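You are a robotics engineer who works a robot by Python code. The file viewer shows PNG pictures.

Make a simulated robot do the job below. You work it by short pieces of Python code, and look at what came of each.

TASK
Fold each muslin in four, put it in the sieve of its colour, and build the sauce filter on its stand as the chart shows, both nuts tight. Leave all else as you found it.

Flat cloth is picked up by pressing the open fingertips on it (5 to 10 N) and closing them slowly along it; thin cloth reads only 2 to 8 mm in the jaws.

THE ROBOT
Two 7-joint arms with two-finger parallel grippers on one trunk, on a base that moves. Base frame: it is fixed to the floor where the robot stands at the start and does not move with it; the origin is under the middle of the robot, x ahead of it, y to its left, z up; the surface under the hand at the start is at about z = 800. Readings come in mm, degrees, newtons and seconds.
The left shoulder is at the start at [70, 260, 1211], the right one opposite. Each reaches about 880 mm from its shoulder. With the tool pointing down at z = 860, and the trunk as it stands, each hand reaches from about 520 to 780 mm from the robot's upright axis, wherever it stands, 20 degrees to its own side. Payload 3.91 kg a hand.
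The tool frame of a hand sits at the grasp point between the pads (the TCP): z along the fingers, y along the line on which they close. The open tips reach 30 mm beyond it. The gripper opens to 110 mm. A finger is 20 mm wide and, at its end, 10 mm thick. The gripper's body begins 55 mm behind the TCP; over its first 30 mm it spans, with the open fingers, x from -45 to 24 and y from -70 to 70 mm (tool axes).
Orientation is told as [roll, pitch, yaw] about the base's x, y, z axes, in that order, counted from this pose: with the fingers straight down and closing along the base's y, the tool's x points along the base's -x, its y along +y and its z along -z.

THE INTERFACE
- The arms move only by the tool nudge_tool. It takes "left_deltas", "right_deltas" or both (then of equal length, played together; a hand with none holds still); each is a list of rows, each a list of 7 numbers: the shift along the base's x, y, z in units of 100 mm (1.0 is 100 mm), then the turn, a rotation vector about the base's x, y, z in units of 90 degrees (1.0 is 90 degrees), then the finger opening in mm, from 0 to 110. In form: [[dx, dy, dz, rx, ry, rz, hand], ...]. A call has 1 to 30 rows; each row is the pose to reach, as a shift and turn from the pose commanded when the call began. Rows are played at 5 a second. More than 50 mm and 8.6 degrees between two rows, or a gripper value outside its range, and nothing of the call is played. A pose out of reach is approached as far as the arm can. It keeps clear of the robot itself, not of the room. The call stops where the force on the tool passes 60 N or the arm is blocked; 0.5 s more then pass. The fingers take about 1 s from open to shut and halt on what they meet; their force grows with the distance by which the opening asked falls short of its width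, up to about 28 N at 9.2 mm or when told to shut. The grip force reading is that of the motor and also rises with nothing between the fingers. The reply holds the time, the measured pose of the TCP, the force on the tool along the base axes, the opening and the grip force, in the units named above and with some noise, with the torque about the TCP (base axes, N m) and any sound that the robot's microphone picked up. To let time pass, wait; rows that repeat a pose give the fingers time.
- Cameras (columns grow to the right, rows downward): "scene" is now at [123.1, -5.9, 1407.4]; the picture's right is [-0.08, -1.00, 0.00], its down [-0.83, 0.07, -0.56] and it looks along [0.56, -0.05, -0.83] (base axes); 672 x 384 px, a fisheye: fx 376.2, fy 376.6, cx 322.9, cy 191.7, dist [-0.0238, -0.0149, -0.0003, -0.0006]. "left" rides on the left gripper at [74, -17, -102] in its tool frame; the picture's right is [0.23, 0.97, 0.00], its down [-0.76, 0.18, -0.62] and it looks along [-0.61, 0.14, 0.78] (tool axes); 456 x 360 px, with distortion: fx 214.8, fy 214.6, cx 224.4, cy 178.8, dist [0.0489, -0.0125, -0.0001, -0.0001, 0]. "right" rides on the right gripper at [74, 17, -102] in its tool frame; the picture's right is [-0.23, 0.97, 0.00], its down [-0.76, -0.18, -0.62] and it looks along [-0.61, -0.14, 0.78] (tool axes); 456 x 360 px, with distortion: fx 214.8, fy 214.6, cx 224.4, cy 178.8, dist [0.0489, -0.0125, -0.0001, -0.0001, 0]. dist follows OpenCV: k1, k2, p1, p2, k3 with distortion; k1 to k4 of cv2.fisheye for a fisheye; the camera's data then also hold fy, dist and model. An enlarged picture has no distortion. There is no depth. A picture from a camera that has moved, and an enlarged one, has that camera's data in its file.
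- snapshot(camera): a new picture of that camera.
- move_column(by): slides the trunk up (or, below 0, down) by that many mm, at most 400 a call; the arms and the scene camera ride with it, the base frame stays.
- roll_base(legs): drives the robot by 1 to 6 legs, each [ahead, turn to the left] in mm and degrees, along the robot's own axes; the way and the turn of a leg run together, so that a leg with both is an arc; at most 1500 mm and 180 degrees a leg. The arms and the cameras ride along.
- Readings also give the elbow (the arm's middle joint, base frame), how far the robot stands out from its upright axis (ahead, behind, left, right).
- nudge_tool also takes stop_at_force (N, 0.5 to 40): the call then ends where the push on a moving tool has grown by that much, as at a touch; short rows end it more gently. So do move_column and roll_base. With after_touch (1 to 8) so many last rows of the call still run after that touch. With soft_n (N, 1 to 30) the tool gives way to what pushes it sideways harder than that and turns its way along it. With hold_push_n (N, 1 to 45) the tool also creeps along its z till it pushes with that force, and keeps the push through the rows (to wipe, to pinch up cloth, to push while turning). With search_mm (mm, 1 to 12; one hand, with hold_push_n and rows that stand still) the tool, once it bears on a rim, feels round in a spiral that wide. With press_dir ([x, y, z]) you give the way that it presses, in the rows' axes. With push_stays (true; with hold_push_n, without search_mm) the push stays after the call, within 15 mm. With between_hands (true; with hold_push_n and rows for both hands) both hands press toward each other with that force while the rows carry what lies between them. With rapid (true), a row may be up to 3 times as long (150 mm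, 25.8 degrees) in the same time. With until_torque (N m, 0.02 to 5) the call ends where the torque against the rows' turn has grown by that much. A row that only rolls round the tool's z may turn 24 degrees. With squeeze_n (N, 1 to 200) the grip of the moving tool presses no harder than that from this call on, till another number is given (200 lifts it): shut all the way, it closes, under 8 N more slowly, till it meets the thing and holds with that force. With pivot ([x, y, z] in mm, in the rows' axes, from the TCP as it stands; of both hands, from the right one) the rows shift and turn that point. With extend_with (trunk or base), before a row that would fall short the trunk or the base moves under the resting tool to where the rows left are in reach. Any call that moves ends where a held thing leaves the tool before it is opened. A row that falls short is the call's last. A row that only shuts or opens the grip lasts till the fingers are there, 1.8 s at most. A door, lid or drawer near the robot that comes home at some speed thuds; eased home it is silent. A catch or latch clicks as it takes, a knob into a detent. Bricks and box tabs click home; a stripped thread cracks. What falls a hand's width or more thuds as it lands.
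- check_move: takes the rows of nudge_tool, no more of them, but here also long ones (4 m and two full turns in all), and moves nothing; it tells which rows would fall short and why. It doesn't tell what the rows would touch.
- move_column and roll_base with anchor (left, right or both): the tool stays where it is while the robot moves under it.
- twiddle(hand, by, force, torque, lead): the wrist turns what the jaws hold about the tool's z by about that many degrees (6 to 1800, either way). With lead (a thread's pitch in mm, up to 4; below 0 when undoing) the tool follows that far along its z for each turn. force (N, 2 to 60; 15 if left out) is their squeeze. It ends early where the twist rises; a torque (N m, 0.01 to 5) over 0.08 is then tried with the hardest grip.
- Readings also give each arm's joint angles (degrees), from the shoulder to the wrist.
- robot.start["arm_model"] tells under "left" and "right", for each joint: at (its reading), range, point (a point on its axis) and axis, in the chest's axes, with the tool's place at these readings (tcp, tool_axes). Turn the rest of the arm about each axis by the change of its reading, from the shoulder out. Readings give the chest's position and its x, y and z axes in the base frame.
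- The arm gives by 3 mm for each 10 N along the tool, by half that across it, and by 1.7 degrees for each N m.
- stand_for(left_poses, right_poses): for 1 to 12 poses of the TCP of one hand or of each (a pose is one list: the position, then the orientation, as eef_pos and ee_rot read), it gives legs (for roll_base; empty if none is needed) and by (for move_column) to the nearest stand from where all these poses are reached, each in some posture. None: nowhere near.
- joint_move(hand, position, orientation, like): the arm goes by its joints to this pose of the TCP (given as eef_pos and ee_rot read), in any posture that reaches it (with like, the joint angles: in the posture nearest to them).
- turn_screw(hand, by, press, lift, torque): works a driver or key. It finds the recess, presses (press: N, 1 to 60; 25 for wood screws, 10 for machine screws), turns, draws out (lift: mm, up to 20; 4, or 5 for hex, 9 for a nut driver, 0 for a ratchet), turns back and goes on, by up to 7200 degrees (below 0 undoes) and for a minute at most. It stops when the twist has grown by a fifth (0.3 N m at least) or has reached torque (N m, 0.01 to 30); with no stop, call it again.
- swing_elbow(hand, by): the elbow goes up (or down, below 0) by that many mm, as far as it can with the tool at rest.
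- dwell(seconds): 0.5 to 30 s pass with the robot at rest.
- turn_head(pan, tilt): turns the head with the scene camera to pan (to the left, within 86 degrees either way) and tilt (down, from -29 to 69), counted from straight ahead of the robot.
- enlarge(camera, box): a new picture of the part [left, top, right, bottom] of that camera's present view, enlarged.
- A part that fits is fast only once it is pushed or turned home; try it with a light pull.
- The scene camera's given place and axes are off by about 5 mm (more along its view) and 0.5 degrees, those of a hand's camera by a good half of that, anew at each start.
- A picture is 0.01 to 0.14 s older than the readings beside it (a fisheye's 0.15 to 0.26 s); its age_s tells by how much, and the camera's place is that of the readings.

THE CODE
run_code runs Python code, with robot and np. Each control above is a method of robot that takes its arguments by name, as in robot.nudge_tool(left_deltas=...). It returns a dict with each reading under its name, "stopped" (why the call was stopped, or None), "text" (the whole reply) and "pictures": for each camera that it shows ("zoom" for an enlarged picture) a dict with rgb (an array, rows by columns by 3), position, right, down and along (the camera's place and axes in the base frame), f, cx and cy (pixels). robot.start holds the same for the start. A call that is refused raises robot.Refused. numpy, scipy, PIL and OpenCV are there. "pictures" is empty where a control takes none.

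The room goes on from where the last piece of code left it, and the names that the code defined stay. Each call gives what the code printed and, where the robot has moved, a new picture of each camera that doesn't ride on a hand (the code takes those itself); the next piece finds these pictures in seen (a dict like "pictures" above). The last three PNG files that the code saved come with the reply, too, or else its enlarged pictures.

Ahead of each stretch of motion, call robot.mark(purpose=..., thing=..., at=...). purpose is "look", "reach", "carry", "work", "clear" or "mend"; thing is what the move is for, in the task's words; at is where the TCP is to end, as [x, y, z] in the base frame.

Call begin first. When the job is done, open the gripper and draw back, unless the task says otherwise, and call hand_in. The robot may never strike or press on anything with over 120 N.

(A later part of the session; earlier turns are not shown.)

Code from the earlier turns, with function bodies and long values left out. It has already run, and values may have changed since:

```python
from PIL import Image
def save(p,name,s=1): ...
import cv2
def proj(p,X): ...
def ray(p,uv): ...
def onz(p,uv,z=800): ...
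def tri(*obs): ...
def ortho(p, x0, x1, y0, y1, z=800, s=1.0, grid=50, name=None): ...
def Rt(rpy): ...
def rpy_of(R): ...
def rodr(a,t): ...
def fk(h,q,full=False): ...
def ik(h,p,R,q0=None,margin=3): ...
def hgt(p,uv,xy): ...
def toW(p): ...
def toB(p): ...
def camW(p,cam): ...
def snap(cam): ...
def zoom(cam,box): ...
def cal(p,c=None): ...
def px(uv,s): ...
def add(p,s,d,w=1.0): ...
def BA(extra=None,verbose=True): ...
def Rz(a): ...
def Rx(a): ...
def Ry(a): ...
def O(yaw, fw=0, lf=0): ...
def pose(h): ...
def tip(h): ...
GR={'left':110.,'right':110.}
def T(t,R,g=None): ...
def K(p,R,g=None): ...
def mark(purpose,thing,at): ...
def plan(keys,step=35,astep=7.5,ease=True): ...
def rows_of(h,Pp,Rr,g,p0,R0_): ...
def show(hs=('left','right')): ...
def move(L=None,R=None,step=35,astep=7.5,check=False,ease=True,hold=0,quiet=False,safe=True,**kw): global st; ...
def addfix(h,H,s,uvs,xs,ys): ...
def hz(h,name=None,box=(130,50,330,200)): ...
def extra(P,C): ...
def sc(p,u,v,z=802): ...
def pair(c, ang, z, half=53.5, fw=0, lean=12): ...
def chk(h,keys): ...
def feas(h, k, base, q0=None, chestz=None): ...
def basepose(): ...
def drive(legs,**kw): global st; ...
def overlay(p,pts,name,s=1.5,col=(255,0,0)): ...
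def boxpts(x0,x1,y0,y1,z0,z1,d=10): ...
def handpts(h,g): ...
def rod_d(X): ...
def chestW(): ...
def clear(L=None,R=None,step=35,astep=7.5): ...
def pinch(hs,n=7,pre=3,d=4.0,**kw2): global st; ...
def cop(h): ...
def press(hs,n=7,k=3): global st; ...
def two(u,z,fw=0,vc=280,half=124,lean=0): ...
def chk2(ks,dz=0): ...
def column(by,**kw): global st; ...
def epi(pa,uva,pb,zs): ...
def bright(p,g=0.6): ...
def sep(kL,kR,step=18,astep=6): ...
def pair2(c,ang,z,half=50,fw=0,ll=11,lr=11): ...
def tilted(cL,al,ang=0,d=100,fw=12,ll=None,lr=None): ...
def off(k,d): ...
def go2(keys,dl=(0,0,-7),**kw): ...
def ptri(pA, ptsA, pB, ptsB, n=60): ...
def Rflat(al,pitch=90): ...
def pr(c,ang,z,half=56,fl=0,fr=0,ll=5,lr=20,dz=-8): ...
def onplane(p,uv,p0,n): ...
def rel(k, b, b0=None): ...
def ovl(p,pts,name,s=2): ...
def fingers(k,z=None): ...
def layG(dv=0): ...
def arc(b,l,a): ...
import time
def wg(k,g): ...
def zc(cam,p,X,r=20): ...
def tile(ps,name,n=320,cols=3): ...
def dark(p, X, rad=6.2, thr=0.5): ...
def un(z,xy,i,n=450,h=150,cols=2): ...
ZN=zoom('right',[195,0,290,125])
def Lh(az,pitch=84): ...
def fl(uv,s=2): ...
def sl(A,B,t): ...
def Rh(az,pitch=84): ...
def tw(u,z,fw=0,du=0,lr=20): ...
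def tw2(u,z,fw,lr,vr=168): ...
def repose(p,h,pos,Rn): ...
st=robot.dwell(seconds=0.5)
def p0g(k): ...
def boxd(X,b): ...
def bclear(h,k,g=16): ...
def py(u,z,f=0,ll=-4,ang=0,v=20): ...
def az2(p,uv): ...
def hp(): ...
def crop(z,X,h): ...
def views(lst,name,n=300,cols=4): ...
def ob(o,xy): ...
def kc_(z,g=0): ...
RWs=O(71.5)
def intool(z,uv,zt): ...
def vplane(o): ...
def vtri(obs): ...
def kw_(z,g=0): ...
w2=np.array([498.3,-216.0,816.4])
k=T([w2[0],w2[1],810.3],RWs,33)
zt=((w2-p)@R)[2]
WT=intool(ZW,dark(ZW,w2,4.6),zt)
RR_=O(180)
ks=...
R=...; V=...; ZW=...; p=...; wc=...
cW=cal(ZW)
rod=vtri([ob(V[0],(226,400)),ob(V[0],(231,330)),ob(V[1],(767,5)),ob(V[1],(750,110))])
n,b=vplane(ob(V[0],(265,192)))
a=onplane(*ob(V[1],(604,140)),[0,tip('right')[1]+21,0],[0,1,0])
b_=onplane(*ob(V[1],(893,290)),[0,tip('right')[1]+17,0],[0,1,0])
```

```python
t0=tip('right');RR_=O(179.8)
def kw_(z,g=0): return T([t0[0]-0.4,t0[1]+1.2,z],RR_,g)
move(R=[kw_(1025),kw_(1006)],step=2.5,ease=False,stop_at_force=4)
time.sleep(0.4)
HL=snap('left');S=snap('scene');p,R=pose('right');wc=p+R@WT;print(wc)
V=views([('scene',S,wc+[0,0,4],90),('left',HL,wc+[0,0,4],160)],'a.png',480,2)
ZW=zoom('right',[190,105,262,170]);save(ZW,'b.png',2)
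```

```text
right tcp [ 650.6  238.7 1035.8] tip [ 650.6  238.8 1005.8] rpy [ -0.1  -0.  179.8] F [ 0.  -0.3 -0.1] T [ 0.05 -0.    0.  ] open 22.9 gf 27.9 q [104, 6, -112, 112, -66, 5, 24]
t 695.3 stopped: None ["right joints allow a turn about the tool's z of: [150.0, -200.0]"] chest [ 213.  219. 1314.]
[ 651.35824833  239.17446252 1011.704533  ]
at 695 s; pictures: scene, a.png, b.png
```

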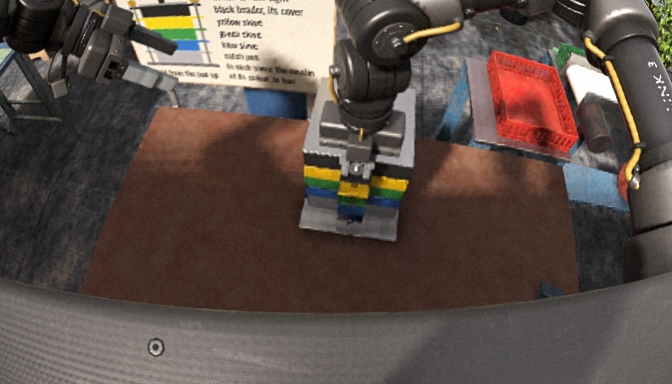

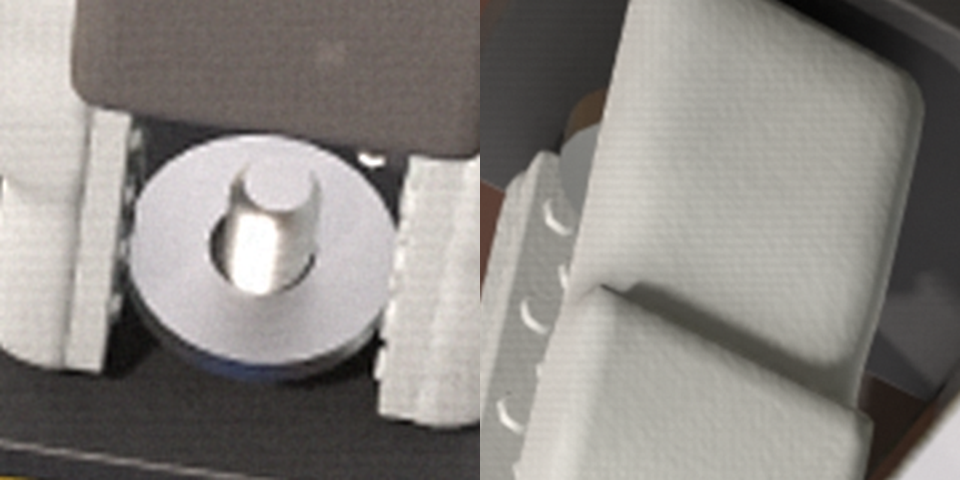

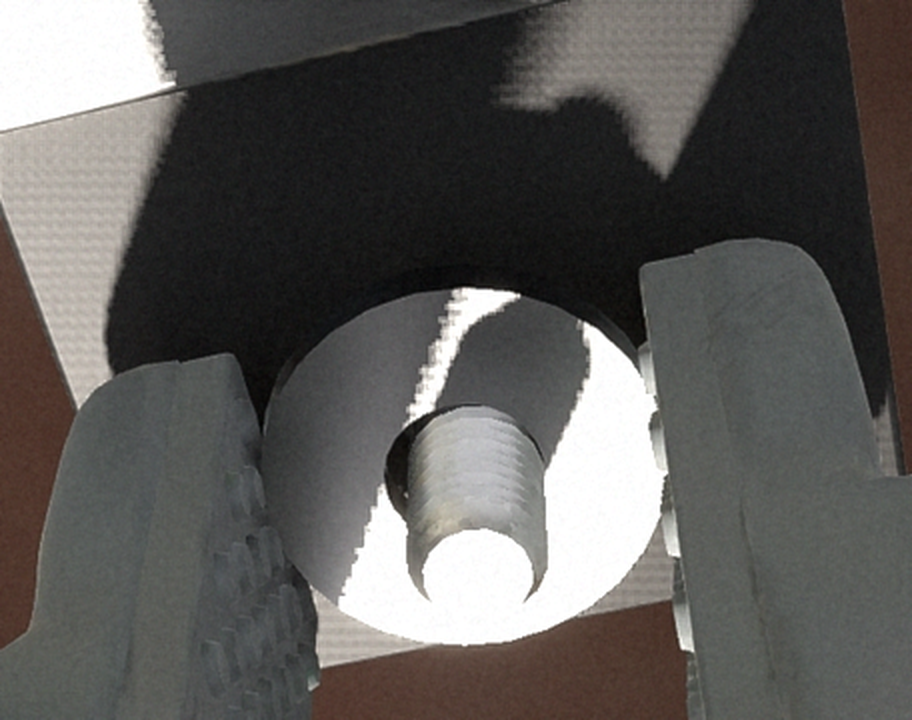

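```python
t0=tip('right');RHf=np.array([651.7,238.5]);RHr=np.array([883.5,238.6])
mark('clear','washer',[655,228,1072])
move(R=[T([t0[0],t0[1],1005],RR_,33)],ease=False,hold=1,quiet=True)
move(R=[T([t0[0],t0[1],1030],RR_,33),T([653,228,1041],O(179),33)],step=18,quiet=True,ease=False)
time.sleep(0.2);ZW=zoom('right',[185,70,275,150]);save(ZW,'b.png',2)
n1=np.array([449.1,-199.6,821.4]);n2=np.array([406.1,-185.2,821.5])
# flats of the nuts from the earlier close view
cN=cal(ZN)
for nn_,pts in ((n1,[(444,347),(479,356),(503,385),(511,425),(502,463),(475,490),(437,498),(402,487),(378,458),(371,420),(382,381),(409,355)]),(n2,[(527,545),(559,554),(580,579),(586,610),(576,643),(551,667),(519,674),(487,665),(465,640),(458,608),(468,576),(494,552)])):
    X=np.array([onz(cN,px(p_,2),821.4) for p_ in pts]);c_=X.mean(0);a=np.arctan2(*(X-c_)[:,1::-1].T);ph=np.degrees(np.angle(np.exp(12j*a).mean()))/12
    print(c_.round(1),'R',np.linalg.norm(X-c_,axis=1).mean().round(2),'corner az',ph.round(1),'flat normal az',(ph+15).round(1))
```

```text
[ 448.3 -199.6  821.4] R 15.19 corner az 13.5 flat normal az 28.5
[ 405.  -185.3  821.4] R 15.21 corner az 14.4 flat normal az 29.4
at 697 s; pictures: scene, b.png
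```

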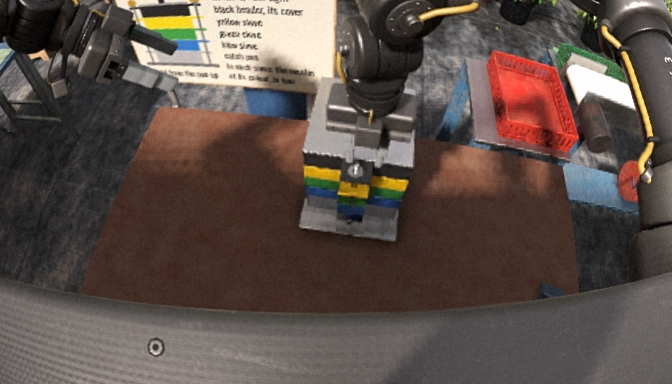

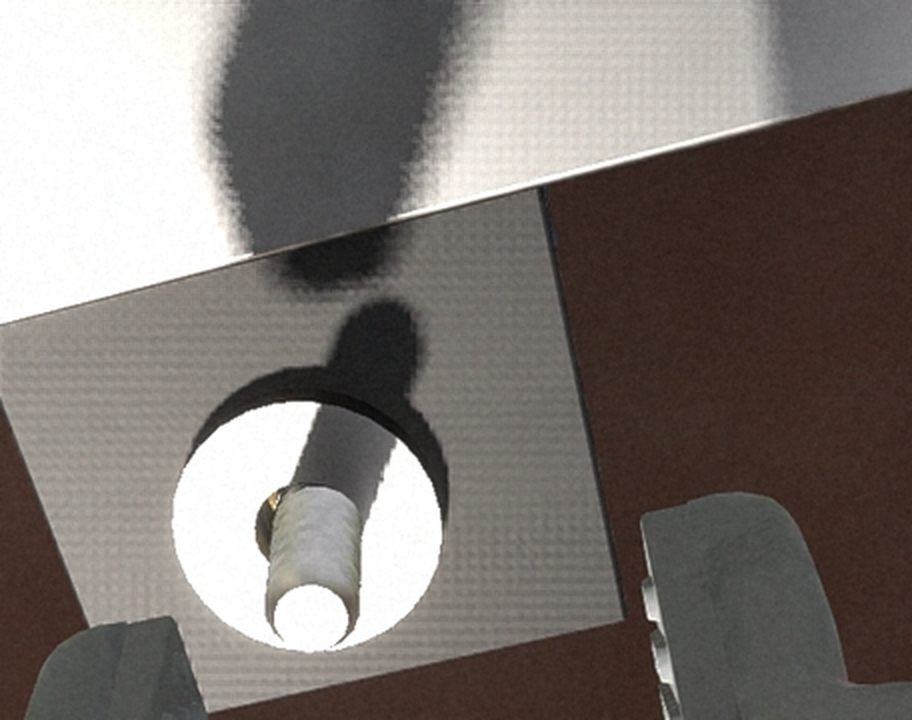

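```python
import inspect, time
n1=np.array([449.1,-199.6,821.4]);n2=np.array([406.1,-185.2,821.4])
R179=O(179)
path=[T((690,75,1040),R179,36),T((630,-110,970),R179,42),T((490,-195,880),R179,42),T((n1[0],n1[1],845),R179,42)]
if move(R=path,check=True):
    mark('reach','first nut',np.array([n1[0],n1[1],841.]))
    move(R=path,step=42)
    time.sleep(0.5)
    z=zoom('right',[150,70,300,200]);save(z,'z.png')
    s=snap('right');save(s,'s.png',2)
    print(proj(cal(z),[n1,n2]))
```

```text
19 rows: every row is in reach
right tcp [ 449.6 -200.   875.1] tip [ 449.4 -200.   845.1] rpy [  0.   -0.4 179.2] F [ 0.3 -0.2  0.3] T [0.02 0.05 0.  ] open 42.0 gf 0.1 q [81, 89, -139, 135, -41, -37, -51]
t 701.1 stopped: None ["right joints allow a turn about the tool's z of: [220.0, -120.0]"] chest [ 213.  219. 1312.]
[[231.59635947 164.28987884]
 [219.27796868 293.88513762]]
at 701 s; pictures: scene, z.png, s.png
```

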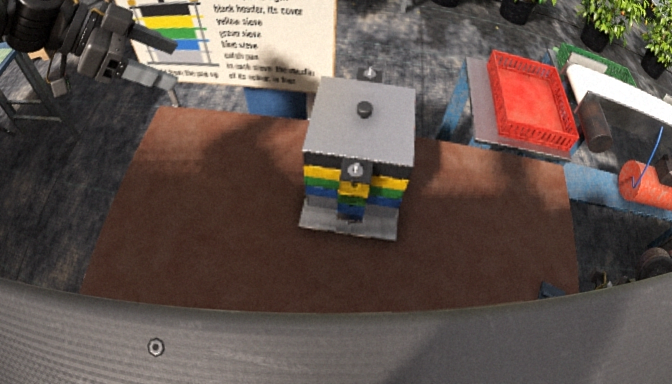

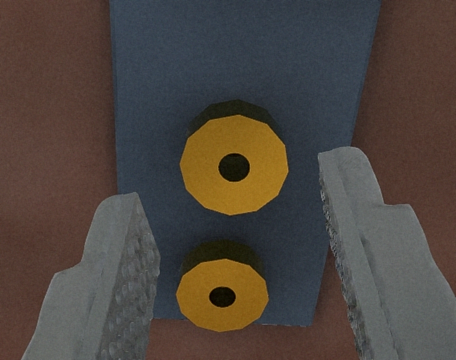

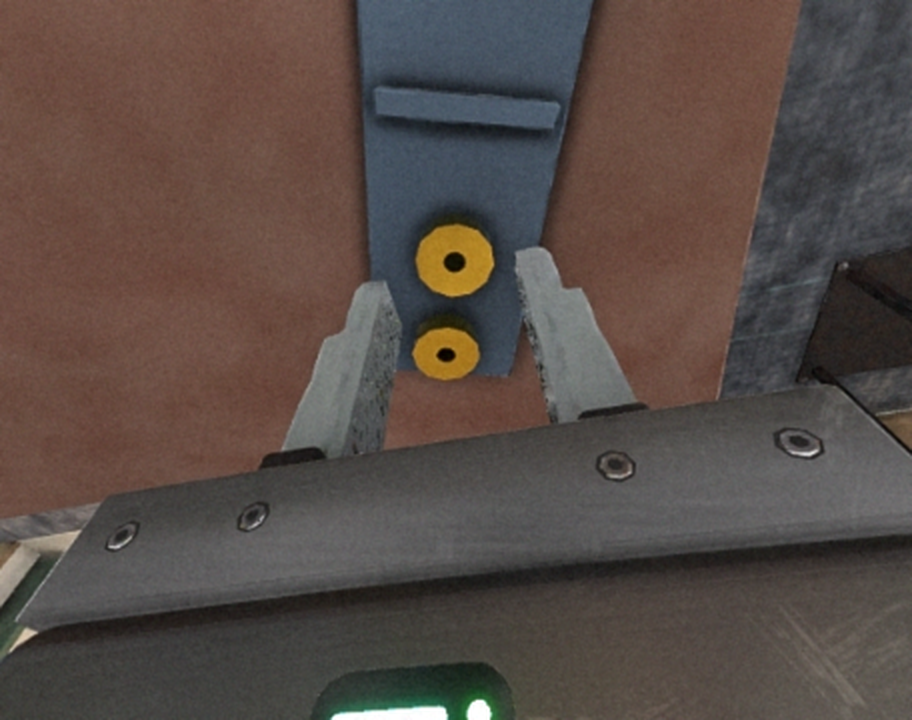

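```python
def nutfit(z,X,zt):
    q=cal(z);rgb=cv2.GaussianBlur(z['rgb'].astype(np.float32),(0,0),0.8)
    y=rgb[...,0]-rgb[...,2]
    c=proj(q,[X])[0].round().astype(int)
    from scipy import ndimage as ni
    thr=0.55*np.percentile(y[max(c[1]-60,0):c[1]+60,max(c[0]-60,0):c[0]+60],92)
    b=ni.binary_fill_holes(y>thr);lab,n=ni.label(b);b=lab==lab[c[1],c[0]]
    cs,_=cv2.findContours(b.astype(np.uint8),cv2.RETR_EXTERNAL,cv2.CHAIN_APPROX_NONE);P=np.array([onz(q,u,zt) for u in cs[0][:,0,:].astype(float)])[:,:2]
    A=np.c_[2*P,np.ones(len(P))];s=np.linalg.lstsq(A,(P**2).sum(1),rcond=None)[0];cc=s[:2];r=np.hypot(*(P-cc).T);a=np.arctan2(*(P-cc).T[::-1])
    k=((r-r.mean())*np.exp(12j*a)).mean()
    return cc,r.mean(),(np.degrees(np.angle(k))/12+15)%30,abs(k)*2
for n in (n1,n2):
    print(nutfit(z,n,821.4), onz(cal(z),dark(z,n,4.2),821.4))
print(tip('right'))
```

```text
(array([ 448.08868316, -200.02801782]), np.float64(14.518167761951759), np.float64(27.111696571158177), np.float64(0.19851521270934042)) [ 448.1925828  -199.98956971  821.4       ]
(array([ 404.84376246, -185.75438694]), np.float64(14.586872681854178), np.float64(26.968409950452674), np.float64(0.1840997237216068)) [ 404.82599245 -185.75642581  821.4       ]
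[ 449.3622242  -199.9712468   845.10073108]
at 701 s; pictures: none, as the robot has not moved
```

```python
R177=O(177)
n1=np.array([448.15,-200.0,821.4]);n2=np.array([404.85,-185.75,821.4])
mark('reach','first nut',np.array([n1[0],n1[1],841.]))
k=T((n1[0],n1[1],811),R177,40)
move(R=[T((n1[0],n1[1],828),R177,41),k],step=12,quiet=True)
show(['right'])
p,R=pose('right')
st=robot.nudge_tool(right_deltas=[[0,0,0,0,0,0,0]]*2,squeeze_n=20);GR['right']=0.
show(['right'])
time.sleep(0.5)
z=zoom('right',[190,105,262,170]);save(z,'z.png')
```

```text
right tcp [ 447.4 -199.8  840.7] tip [ 447.5 -200.   810.7] rpy [  0.4   0.2 177.1] F [-0.1 -0.1  0. ] T [ 0.01  0.   -0.01] open 42.0 gf 0.0 q [67, 84, -135, 130, -29, -39, -53]
t 702.2 stopped: None ["right joints allow a turn about the tool's z of: [220.0, -120.0]"] chest [ 213.  218. 1313.]
right tcp [ 447.5 -199.8  840.6] tip [ 447.6 -200.1  810.6] rpy [  0.4   0.2 177.1] F [-0.2 -0.3  0.2] T [ 0.05  0.02 -0.01] open 28.6 gf 17.0 q [67, 84, -135, 130, -29, -39, -54]
t 703.6 stopped: None ["right joints allow a turn about the tool's z of: [220.0, -120.0]"] chest [ 213.  219. 1313.]
at 704 s; pictures: scene, z.png
```

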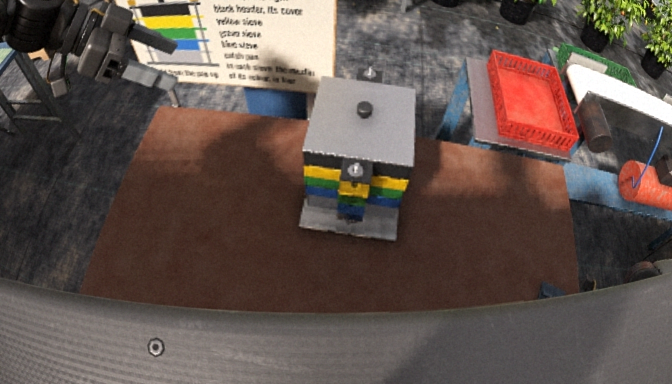

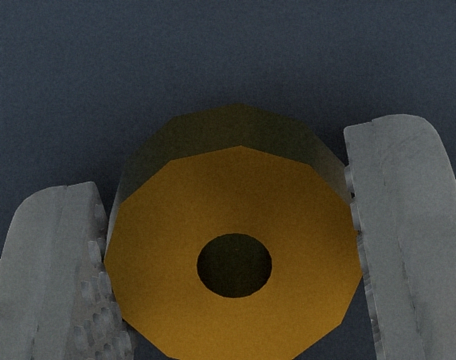

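```python
p,R=pose('right');zt=p[2]-821.4
uv=dark(z,p+R[:,2]*zt,4.2);print(uv,zt,intool(z,uv,zt))
NT=intool(z,uv,zt)
R180=O(180)
path=[T((449,-202,835),R177,0),T((545,-227,880),R177,0),T((670,-110,990),R180,0),T((840,90,1050),R180,0),T((882,205,1048),R180,0),T((883.5,238.6,1044),R180,0)]
move(R=path,check=True)
print(RHr,RHf)
```

```text
[234.10915219 264.74124968] 19.200000000000045 [ 0.48468297  0.01524603 19.2       ]
23 rows: every row is in reach
[883.5 238.6] [651.7 238.5]
at 704 s; pictures: scene
```

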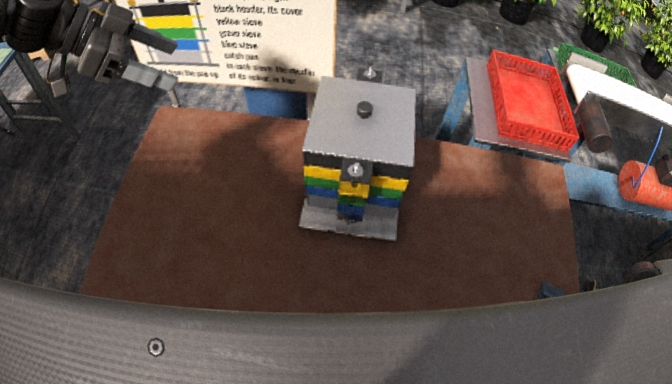

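```python
tr=np.array([RHr[0]-NT[0],RHr[1],1038.])
mark('carry','first nut to the rear rod',tr+[0,0,30])
path=[T((449,-202,835),R177,0),T((545,-227,880),R177,0),T((670,-110,990),R180,0),T((840,90,1050),R180,0),T((880,205,1048),R180,0),T((tr[0],tr[1]-3,1044),R180,0),T(tr,R180,0)]
move(R=path,step=36)
time.sleep(0.6)
z=zoom('right',[190,80,275,165]);save(z,'z.png')
sl=snap('left');X=np.array([883.5,238.6,1025.])
V=views([('left',sl,X,28)],'v.png',600,1)
print(tip('right'),proj(cal(z),[[883.5,238.6,1007],[883.5,238.6,1025]]))
```

```text
right tcp [ 883.   238.5 1068.4] tip [ 883.   238.8 1038.4] rpy [ -0.4   0.  179.7] F [ 0.1 -0.2 -0.6] T [0.01 0.03 0.  ] open 28.6 gf 16.8 q [101, -5, -125, 44, -71, 34, -28]
t 708.9 stopped: None ["right joints allow a turn about the tool's z of: [210.0, -160.0]"] chest [ 213.  218. 1313.]
[ 882.96487788  238.75557506 1038.40073108] [[205.14188447 187.27754986]
 [205.29694484 232.16971277]]
at 709 s; pictures: scene, z.png, v.png
```

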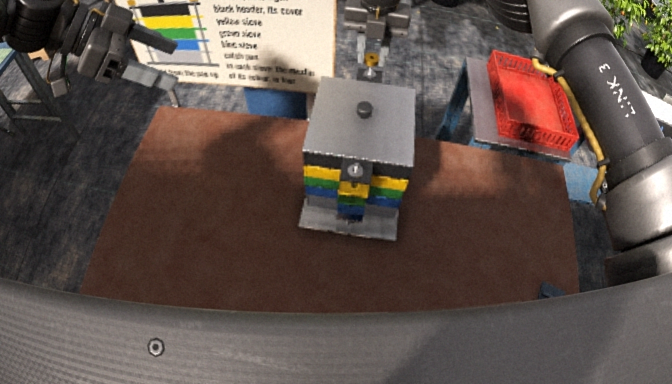

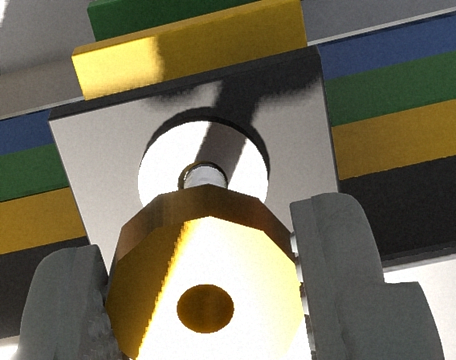

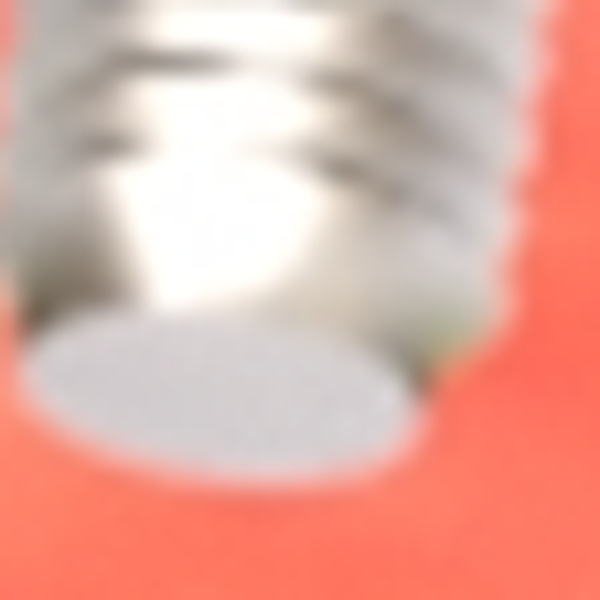

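```python
c=proj(cal(sl),[[883.5,238.6,1030.]])[0];print(c)
zl=zoom('left',[c[0]-19,c[1]-15,c[0]+19,c[1]+15])
im=Image.fromarray(zl['rgb']).resize((912,720),Image.LANCZOS)
from PIL import ImageDraw
d=ImageDraw.Draw(im)
for zz in (1007,1025,1033,1049):
    u=proj(cal(zl),[[883.5,238.6,zz]])[0]*2+.5;d.ellipse([u[0]-3,u[1]-3,u[0]+3,u[1]+3],outline=(0,0,255))
im.save('v.png')
```

```text
[249.50209127 121.7569261 ]
at 709 s; pictures: v.png
```

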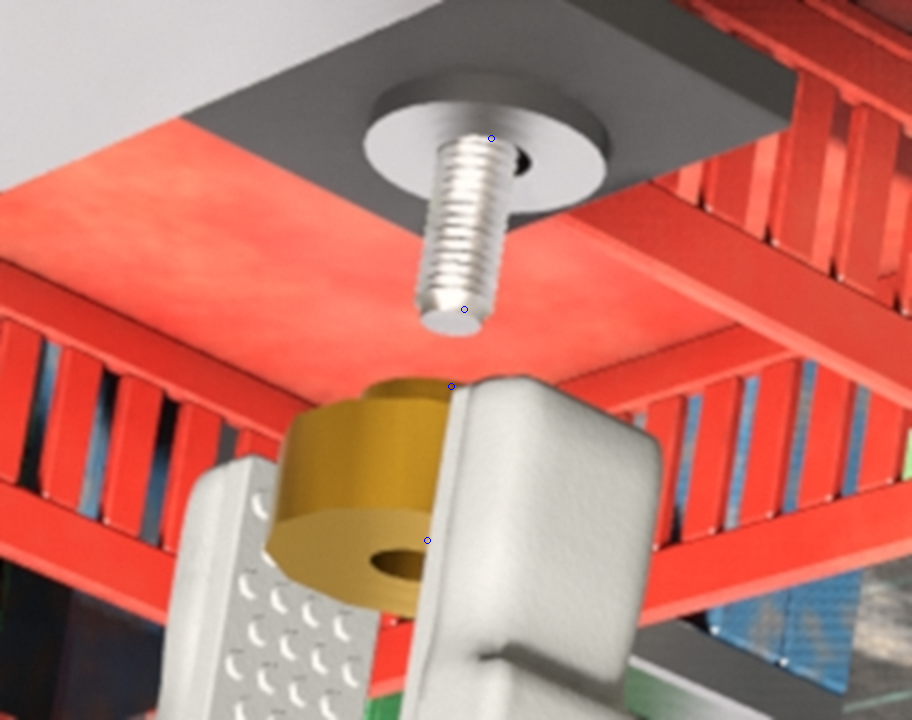

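```python
mark('carry','first nut onto the rear rod',np.array([tr[0],tr[1],1058.]))
move(R=[T((tr[0],tr[1],1022),R180,0)],step=1.6,ease=False,stop_at_force=3)
time.sleep(0.6)
def lview(X,name='v.png',hw=19):
    s=snap('left');c=proj(cal(s),[X])[0]
    z=zoom('left',[c[0]-hw,c[1]-hw*.79,c[0]+hw,c[1]+hw*.79])
    Image.fromarray(z['rgb'][::-1,::-1]).resize((912,720),Image.LANCZOS).save(name);return z
zl=lview([883.5,238.6,1025.])
z=zoom('right',[190,80,275,165]);save(z,'z.png')
```

```text
right tcp [ 883.2  238.6 1052.3] tip [ 883.2  238.6 1022.3] rpy [   0.1   -0.  -179.8] F [-0.6 -1.1  0. ] T [0.02 0.02 0.  ] open 28.6 gf 17.3 q [100, -6, -126, 43, -70, 33, -28]
t 711.4 stopped: None ["right joints allow a turn about the tool's z of: [210.0, -160.0]"] chest [ 213.  219. 1313.]
at 711 s; pictures: scene, v.png, z.png
```

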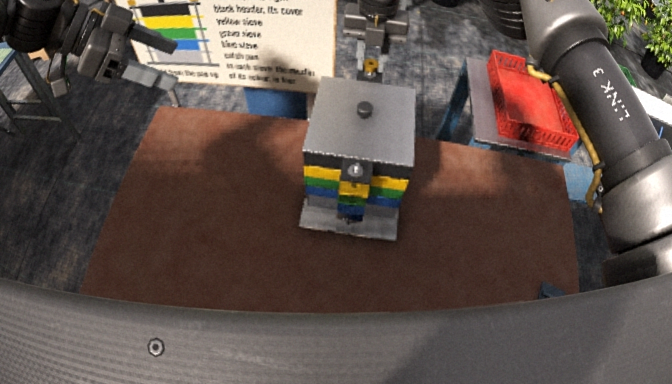

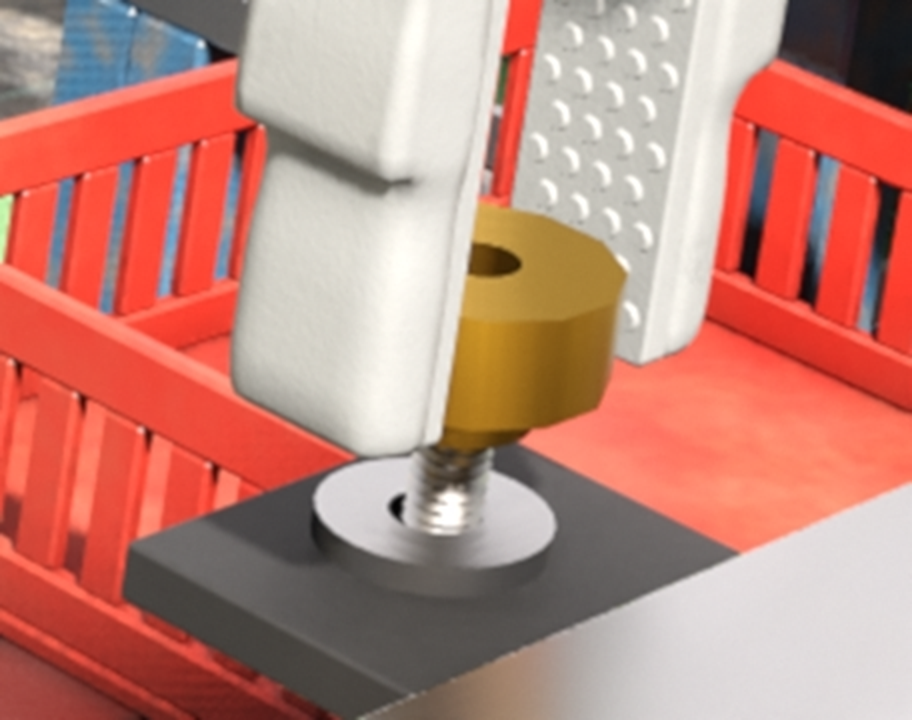

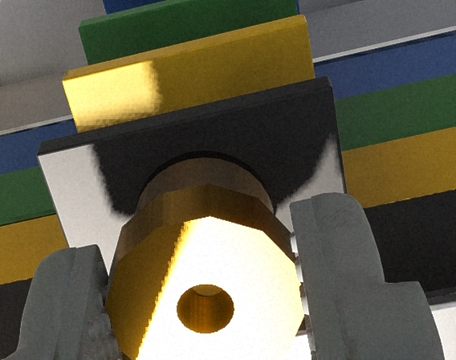

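```python
move(R=[T((883.2,238.6,1011.5),R180,0)],step=1.0,ease=False,stop_at_force=3)
time.sleep(0.6)
zl=lview([883.5,238.6,1020.])
z=zoom('right',[190,80,275,165]);save(z,'z.png')
```

```text
right tcp [ 883.   238.1 1046.6] tip [ 883.1  238.  1016.6] rpy [   0.2    0.1 -179.8] F [-0.1 -1.   0.5] T [ 0.01  0.03 -0.02] open 28.6 gf 17.2 q [99, -6, -126, 43, -69, 33, -28]
t 713.4 stopped: stopped in row 7 (right hand): the force on the tool changed by as much as was asked; the commanded pose now lies on the row's line, as far along as the tool got ["right joints allow a turn about the tool's z of: [210.0, -160.0]", "stopped in row 7 (right hand): the force on the tool changed by as much as was asked; the commanded pose now lies on the row's line, as far along as the tool got"] chest [ 213.  219. 1313.]
at 713 s; pictures: scene, v.png, z.png
```

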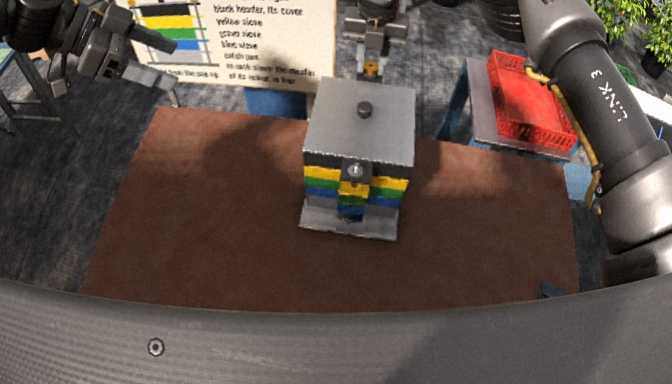

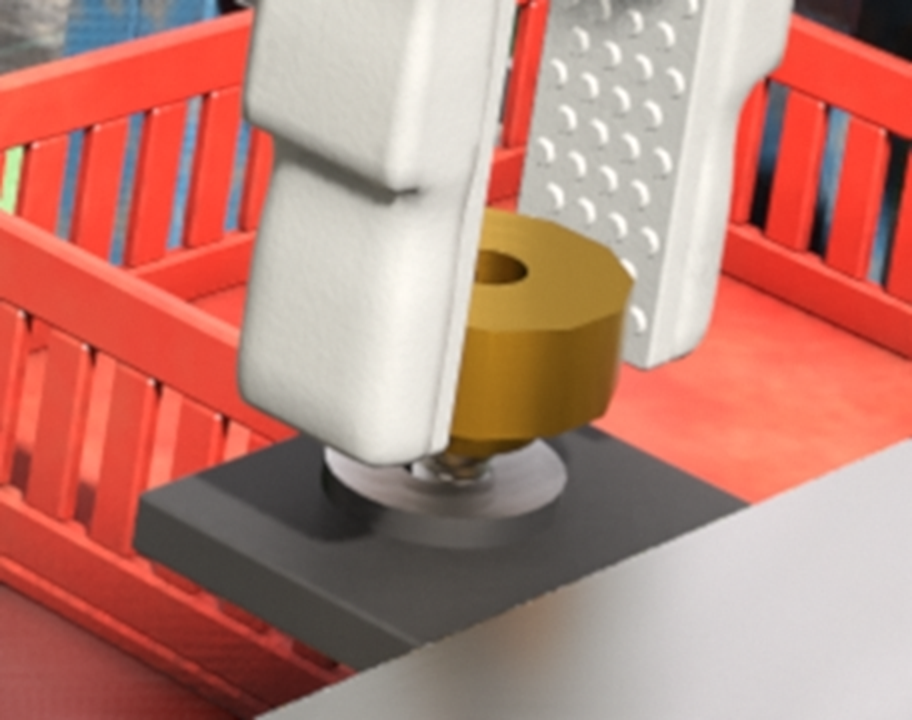

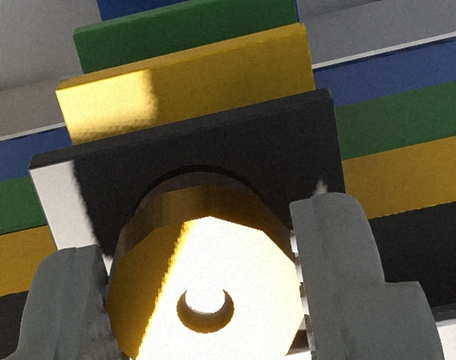

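```python
zl0=zl
mark('work','screw the rear nut down',np.array([883.2,238.4,1044.]))
st=robot.twiddle(hand='right',by=720,lead=1.25,force=15)
GR['right']=st['right_opening']
show(['right']);print({k:v for k,v in st.items() if not k.startswith(('left','right','pictures','text','chest'))})
time.sleep(0.6)
zl=lview([883.5,238.6,1020.])
z=zoom('right',[190,80,275,165]);save(z,'z.png')
```

```text
right tcp [ 884.9  237.6 1044. ] tip [ 884.7  237.4 1014. ] rpy [ -0.5   0.  -40.3] F [-4.3 -3.9  0.5] T [0.01 0.   0.04] open 29.2 gf 13.7 q [93, -12, -116, 20, -84, 25, 173]
t 760.5 stopped: the arm has no room for the strokes ['fingers rolled: 453.0', 'strokes: 12', 'stopped: the arm has no room for the strokes'] chest [ 212.  218. 1313.]
{'stopped': 'the arm has no room for the strokes', 'time': 760.5, 'trunk travel left (down, up)': [-823.0, 117.0], 'robot x, y, heading': [272.9, 133.6, -9.3], 'stands out': [720.0, 280.0, 650.0, 330.0], 'head pan, tilt': [0.0, 60.0], 'fingers rolled': 453.0, 'strokes': 12}
at 760 s; pictures: scene, v.png, z.png
```

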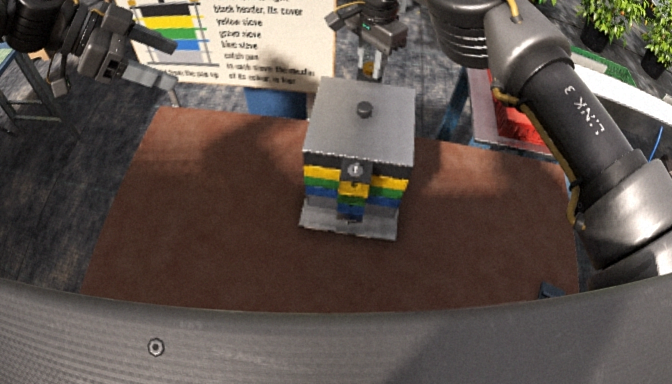

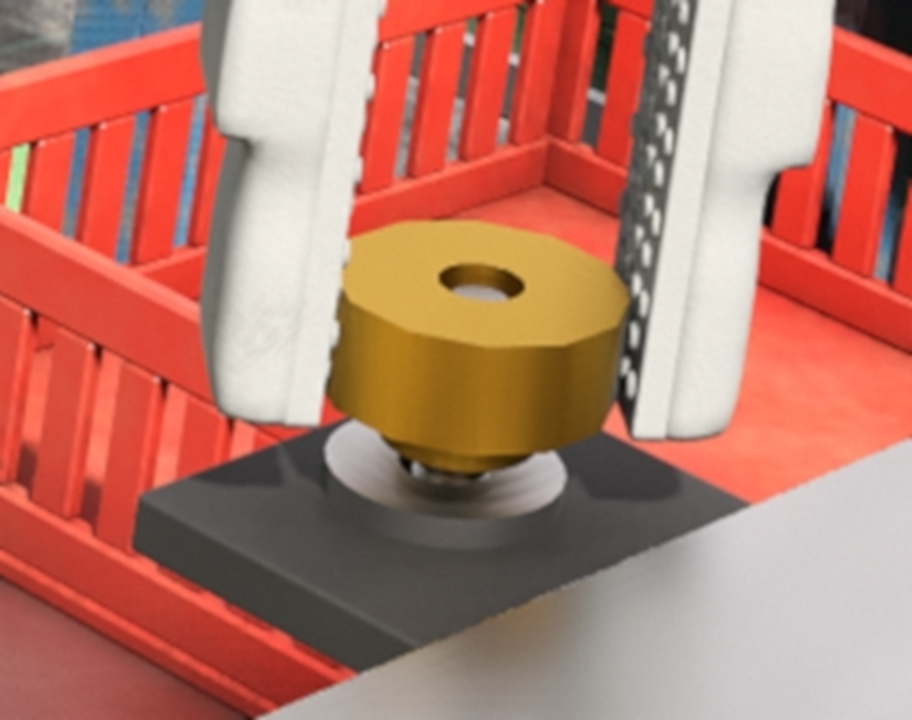

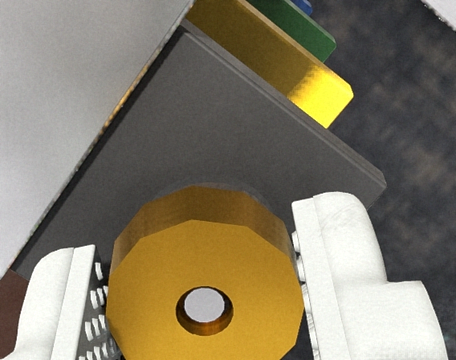

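```python
print(st['text'])
for j in robot.start['arm_model']['right']['joints'] if isinstance(robot.start['arm_model']['right'],dict) and 'joints' in robot.start['arm_model']['right'] else []: print(j)
print(robot.start['arm_model']['right'] if 'joints' not in robot.start['arm_model']['right'] else {k:v for k,v in robot.start['arm_model']['right'].items() if k!='joints'})
rows=[[0,0,0,0,0,a/90,38] for a in range(15,361,15)]
print(robot.check_move(right_deltas=rows)['text'])
```

```text
time: 760.5
left_eef_pos: [784.9, 274.8, 1212.2]
left_ee_rot: [0.1, -44.6, -83.2]
left_wrist_force: [0.1, 0.6, -0.2]
left_torque: [-0.07, 0.0, -0.01]
left_opening: 71.0
left_finger_force: 0.0
left_joint angles: [108.0, 61.5, -95.1, 122.2, -48.5, 18.9, 89.4]
left_elbow: [632.0, 663.0, 1375.0]
right_eef_pos: [913.8, -66.6, 1044.0]
right_ee_rot: [-0.5, 0.0, -59.5]
right_wrist_force: [-5.4, -2.3, 0.5]
right_torque: [0.01, 0.0, 0.04]
right_opening: 29.2
right_finger_force: 13.7
right_joint angles: [92.6, -11.7, -115.7, 20.2, -83.6, 25.3, 172.7]
right_elbow: [676.0, -89.0, 1316.0]
trunk travel left (down, up): [-823.0, 117.0]
robot x, y, heading: [272.9, 133.6, -9.3]
stands out: [720.0, 280.0, 650.0, 330.0]
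chest position: [272.0, 136.2, 1313.0]
chest axes: [[0.9864, -0.1643, 0.0005], [0.1643, 0.9864, 0.0004], [-0.0005, -0.0003, 1.0]]
head pan, tilt: [0.0, 60.0]
fingers rolled: 453.0
strokes: 12
stopped: the arm has no room for the strokes
{'at': [115.36, 36.57, -110.07, 113.32, -77.92, 16.81, 164.95], 'range': [[-66.0, 170.0], [-23.0, 147.0], [-147.0, 147.0], [2.0, 144.0], [-84.0, 84.0], [-115.0, 115.0], [-172.0, 172.0]], 'point': [[69.8, -187.7, 0.1], [69.8, -260.1, 0.1], [152.1, -327.7, 39.2], [364.6, -462.1, 128.2], [465.7, -254.3, 90.5], [487.3, -260.1, 16.3], [487.2, -260.2, -38.7]], 'axis': [[0.0, -1.0, 0.0001], [0.4286, -0.0001, -0.9035], [0.7257, -0.5957, 0.3442], [-0.2179, 0.2756, 0.9362], [0.9247, -0.2484, 0.2883], [0.2596, 0.9657, -0.0005], [-0.001, -0.0002, -1.0]], 'slides': [False, False, False, False, False, False, False], 'tcp': [487.1, -260.2, -173.7], 'tool_axes': [[-1.0, -0.0001, 0.001], [-0.0001, 1.0, -0.0002], [-0.001, -0.0002, -1.0]]}
every row is in reach
at 760 s; pictures: scene
```

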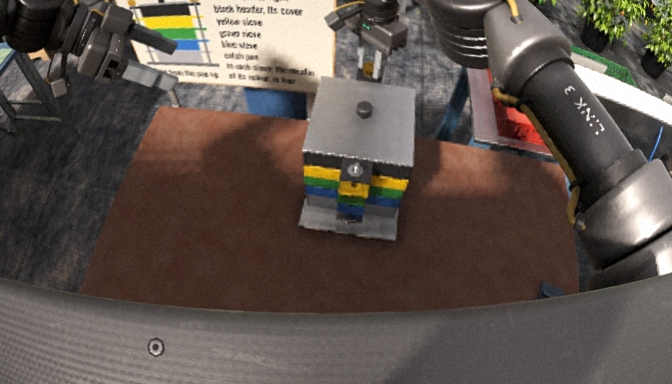

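```python
def roll(deg,g,d=(0,0,0),pre=None,rate=22.,**kw):
    # deg>0: clockwise seen from above (tightening); d: shift in W spread over the rows; pre: opening of a first, standing row
    global st
    n=int(np.ceil(abs(deg)/rate));dB=toB(np.array(d,float))/100
    def mk(dB):
        rows=[] if pre is None else [[0,0,0,0,0,0,float(pre)]]
        return rows+[[float(x) for x in np.r_[dB*i/n,0,0,-deg*i/n/90,g]] for i in range(1,n+1)]
    try: st=robot.nudge_tool(right_deltas=mk(dB),**kw)
    except robot.Refused as e:
        print('refused with shift:',e);st=robot.nudge_tool(right_deltas=mk(dB*0),**kw)
    GR['right']=float(g);show(['right'])
print(tip('right'),st['right_opening'])
mark('work','screw the rear nut down',np.array([883.5,238.2,1044.5]))
roll(-330,39,d=np.array([883.5,238.2,1014.3])-tip('right'),pre=39)
time.sleep(0.6)
z=zoom('right',[190,95,275,175]);save(z,'z.png')
p,R=pose('right');ztop=1025.8
print(nutfit(z,np.array([883.5,238.2,ztop]),ztop),rpy_of(R))
```

```text
[ 884.70431878  237.42321196 1014.00114231] 29.2
right tcp [ 890.2  216.6 1051.8] tip [ 886.4  216.7 1022. ] rpy [ -7.2  -0.2 -93.8] F [ 4.3 -2.4  2.8] T [ 0.49  0.41 -0.43] open 66.8 gf 0.0 q [98, -11, -146, 31, -65, 59, -118]
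t 765.9 stopped: stopped in row 16 (right hand): the force on the tool passed its limit at 73 N (the readings are from after the stop); the commanded pose is now the measured one ["right joints allow a turn about the tool's z of: [300.0, -60.0]", 'stops so far: 1, the hardest at 73 N', 'stopped in row 16 (right hand): the force on the tool passed its limit at 73 N (the readings are from after the stop); the commanded pose is now the measured one'] chest [ 210.  221. 1313.]
(array([882.31522812, 228.62289325]), np.float64(17.39767150576503), np.float64(13.228059513502204), np.float64(2.4257115832852323)) [ -7.2  -0.2 -93.8]
at 766 s; hardest force stop 73 N; pictures: scene, z.png
```

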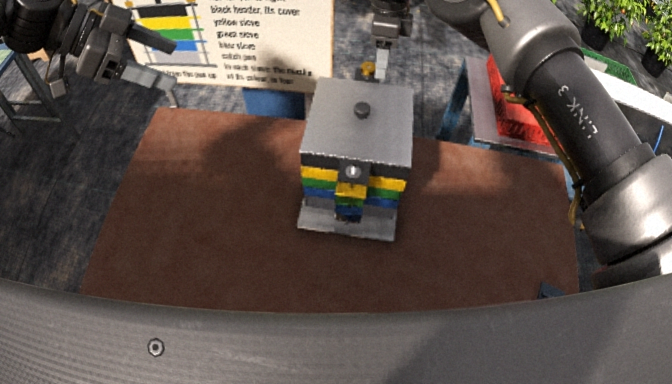

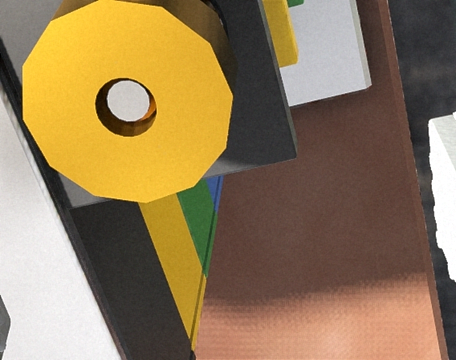

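```python
print(st['text'])
zl=lview([883.5,232,1020.],'v.png',hw=30)
s=snap('right');save(s,'s.png',2)
zs=zoom('scene',[280,20,440,250]);save(zs,'z.png',2)
```

```text
time: 765.9
left_eef_pos: [784.6, 278.9, 1212.3]
left_ee_rot: [0.0, -44.8, -83.2]
left_wrist_force: [0.0, 0.6, 0.0]
left_torque: [-0.03, -0.01, 0.0]
left_opening: 71.0
left_finger_force: 0.0
left_joint angles: [108.0, 61.6, -95.1, 122.1, -48.6, 19.0, 89.3]
left_elbow: [632.0, 663.0, 1375.0]
right_eef_pos: [911.9, -88.2, 1051.8]
right_ee_rot: [-7.2, -0.2, -113.0]
right_wrist_force: [3.3, -3.7, 2.8]
right_torque: [0.6, 0.22, -0.43]
right_opening: 66.8
right_finger_force: 0.0
right_joint angles: [97.5, -10.9, -146.4, 30.6, -64.7, 58.6, -118.3]
right_elbow: [677.0, -105.0, 1336.0]
right joints allow a turn about the tool's z of: [300.0, -60.0]
trunk travel left (down, up): [-823.0, 117.0]
robot x, y, heading: [272.6, 133.6, -9.3]
stands out: [750.0, 280.0, 650.0, 320.0]
chest position: [271.4, 139.9, 1313.3]
chest axes: [[0.9864, -0.1645, 0.0012], [0.1645, 0.9864, -0.0026], [-0.0008, 0.0028, 1.0]]
head pan, tilt: [0.0, 60.0]
stops so far: 1, the hardest at 73 N
stopped in row 16 (right hand): the force on the tool passed its limit at 73 N (the readings are from after the stop); the commanded pose is now the measured one
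at 766 s; pictures: v.png, s.png, z.png
```

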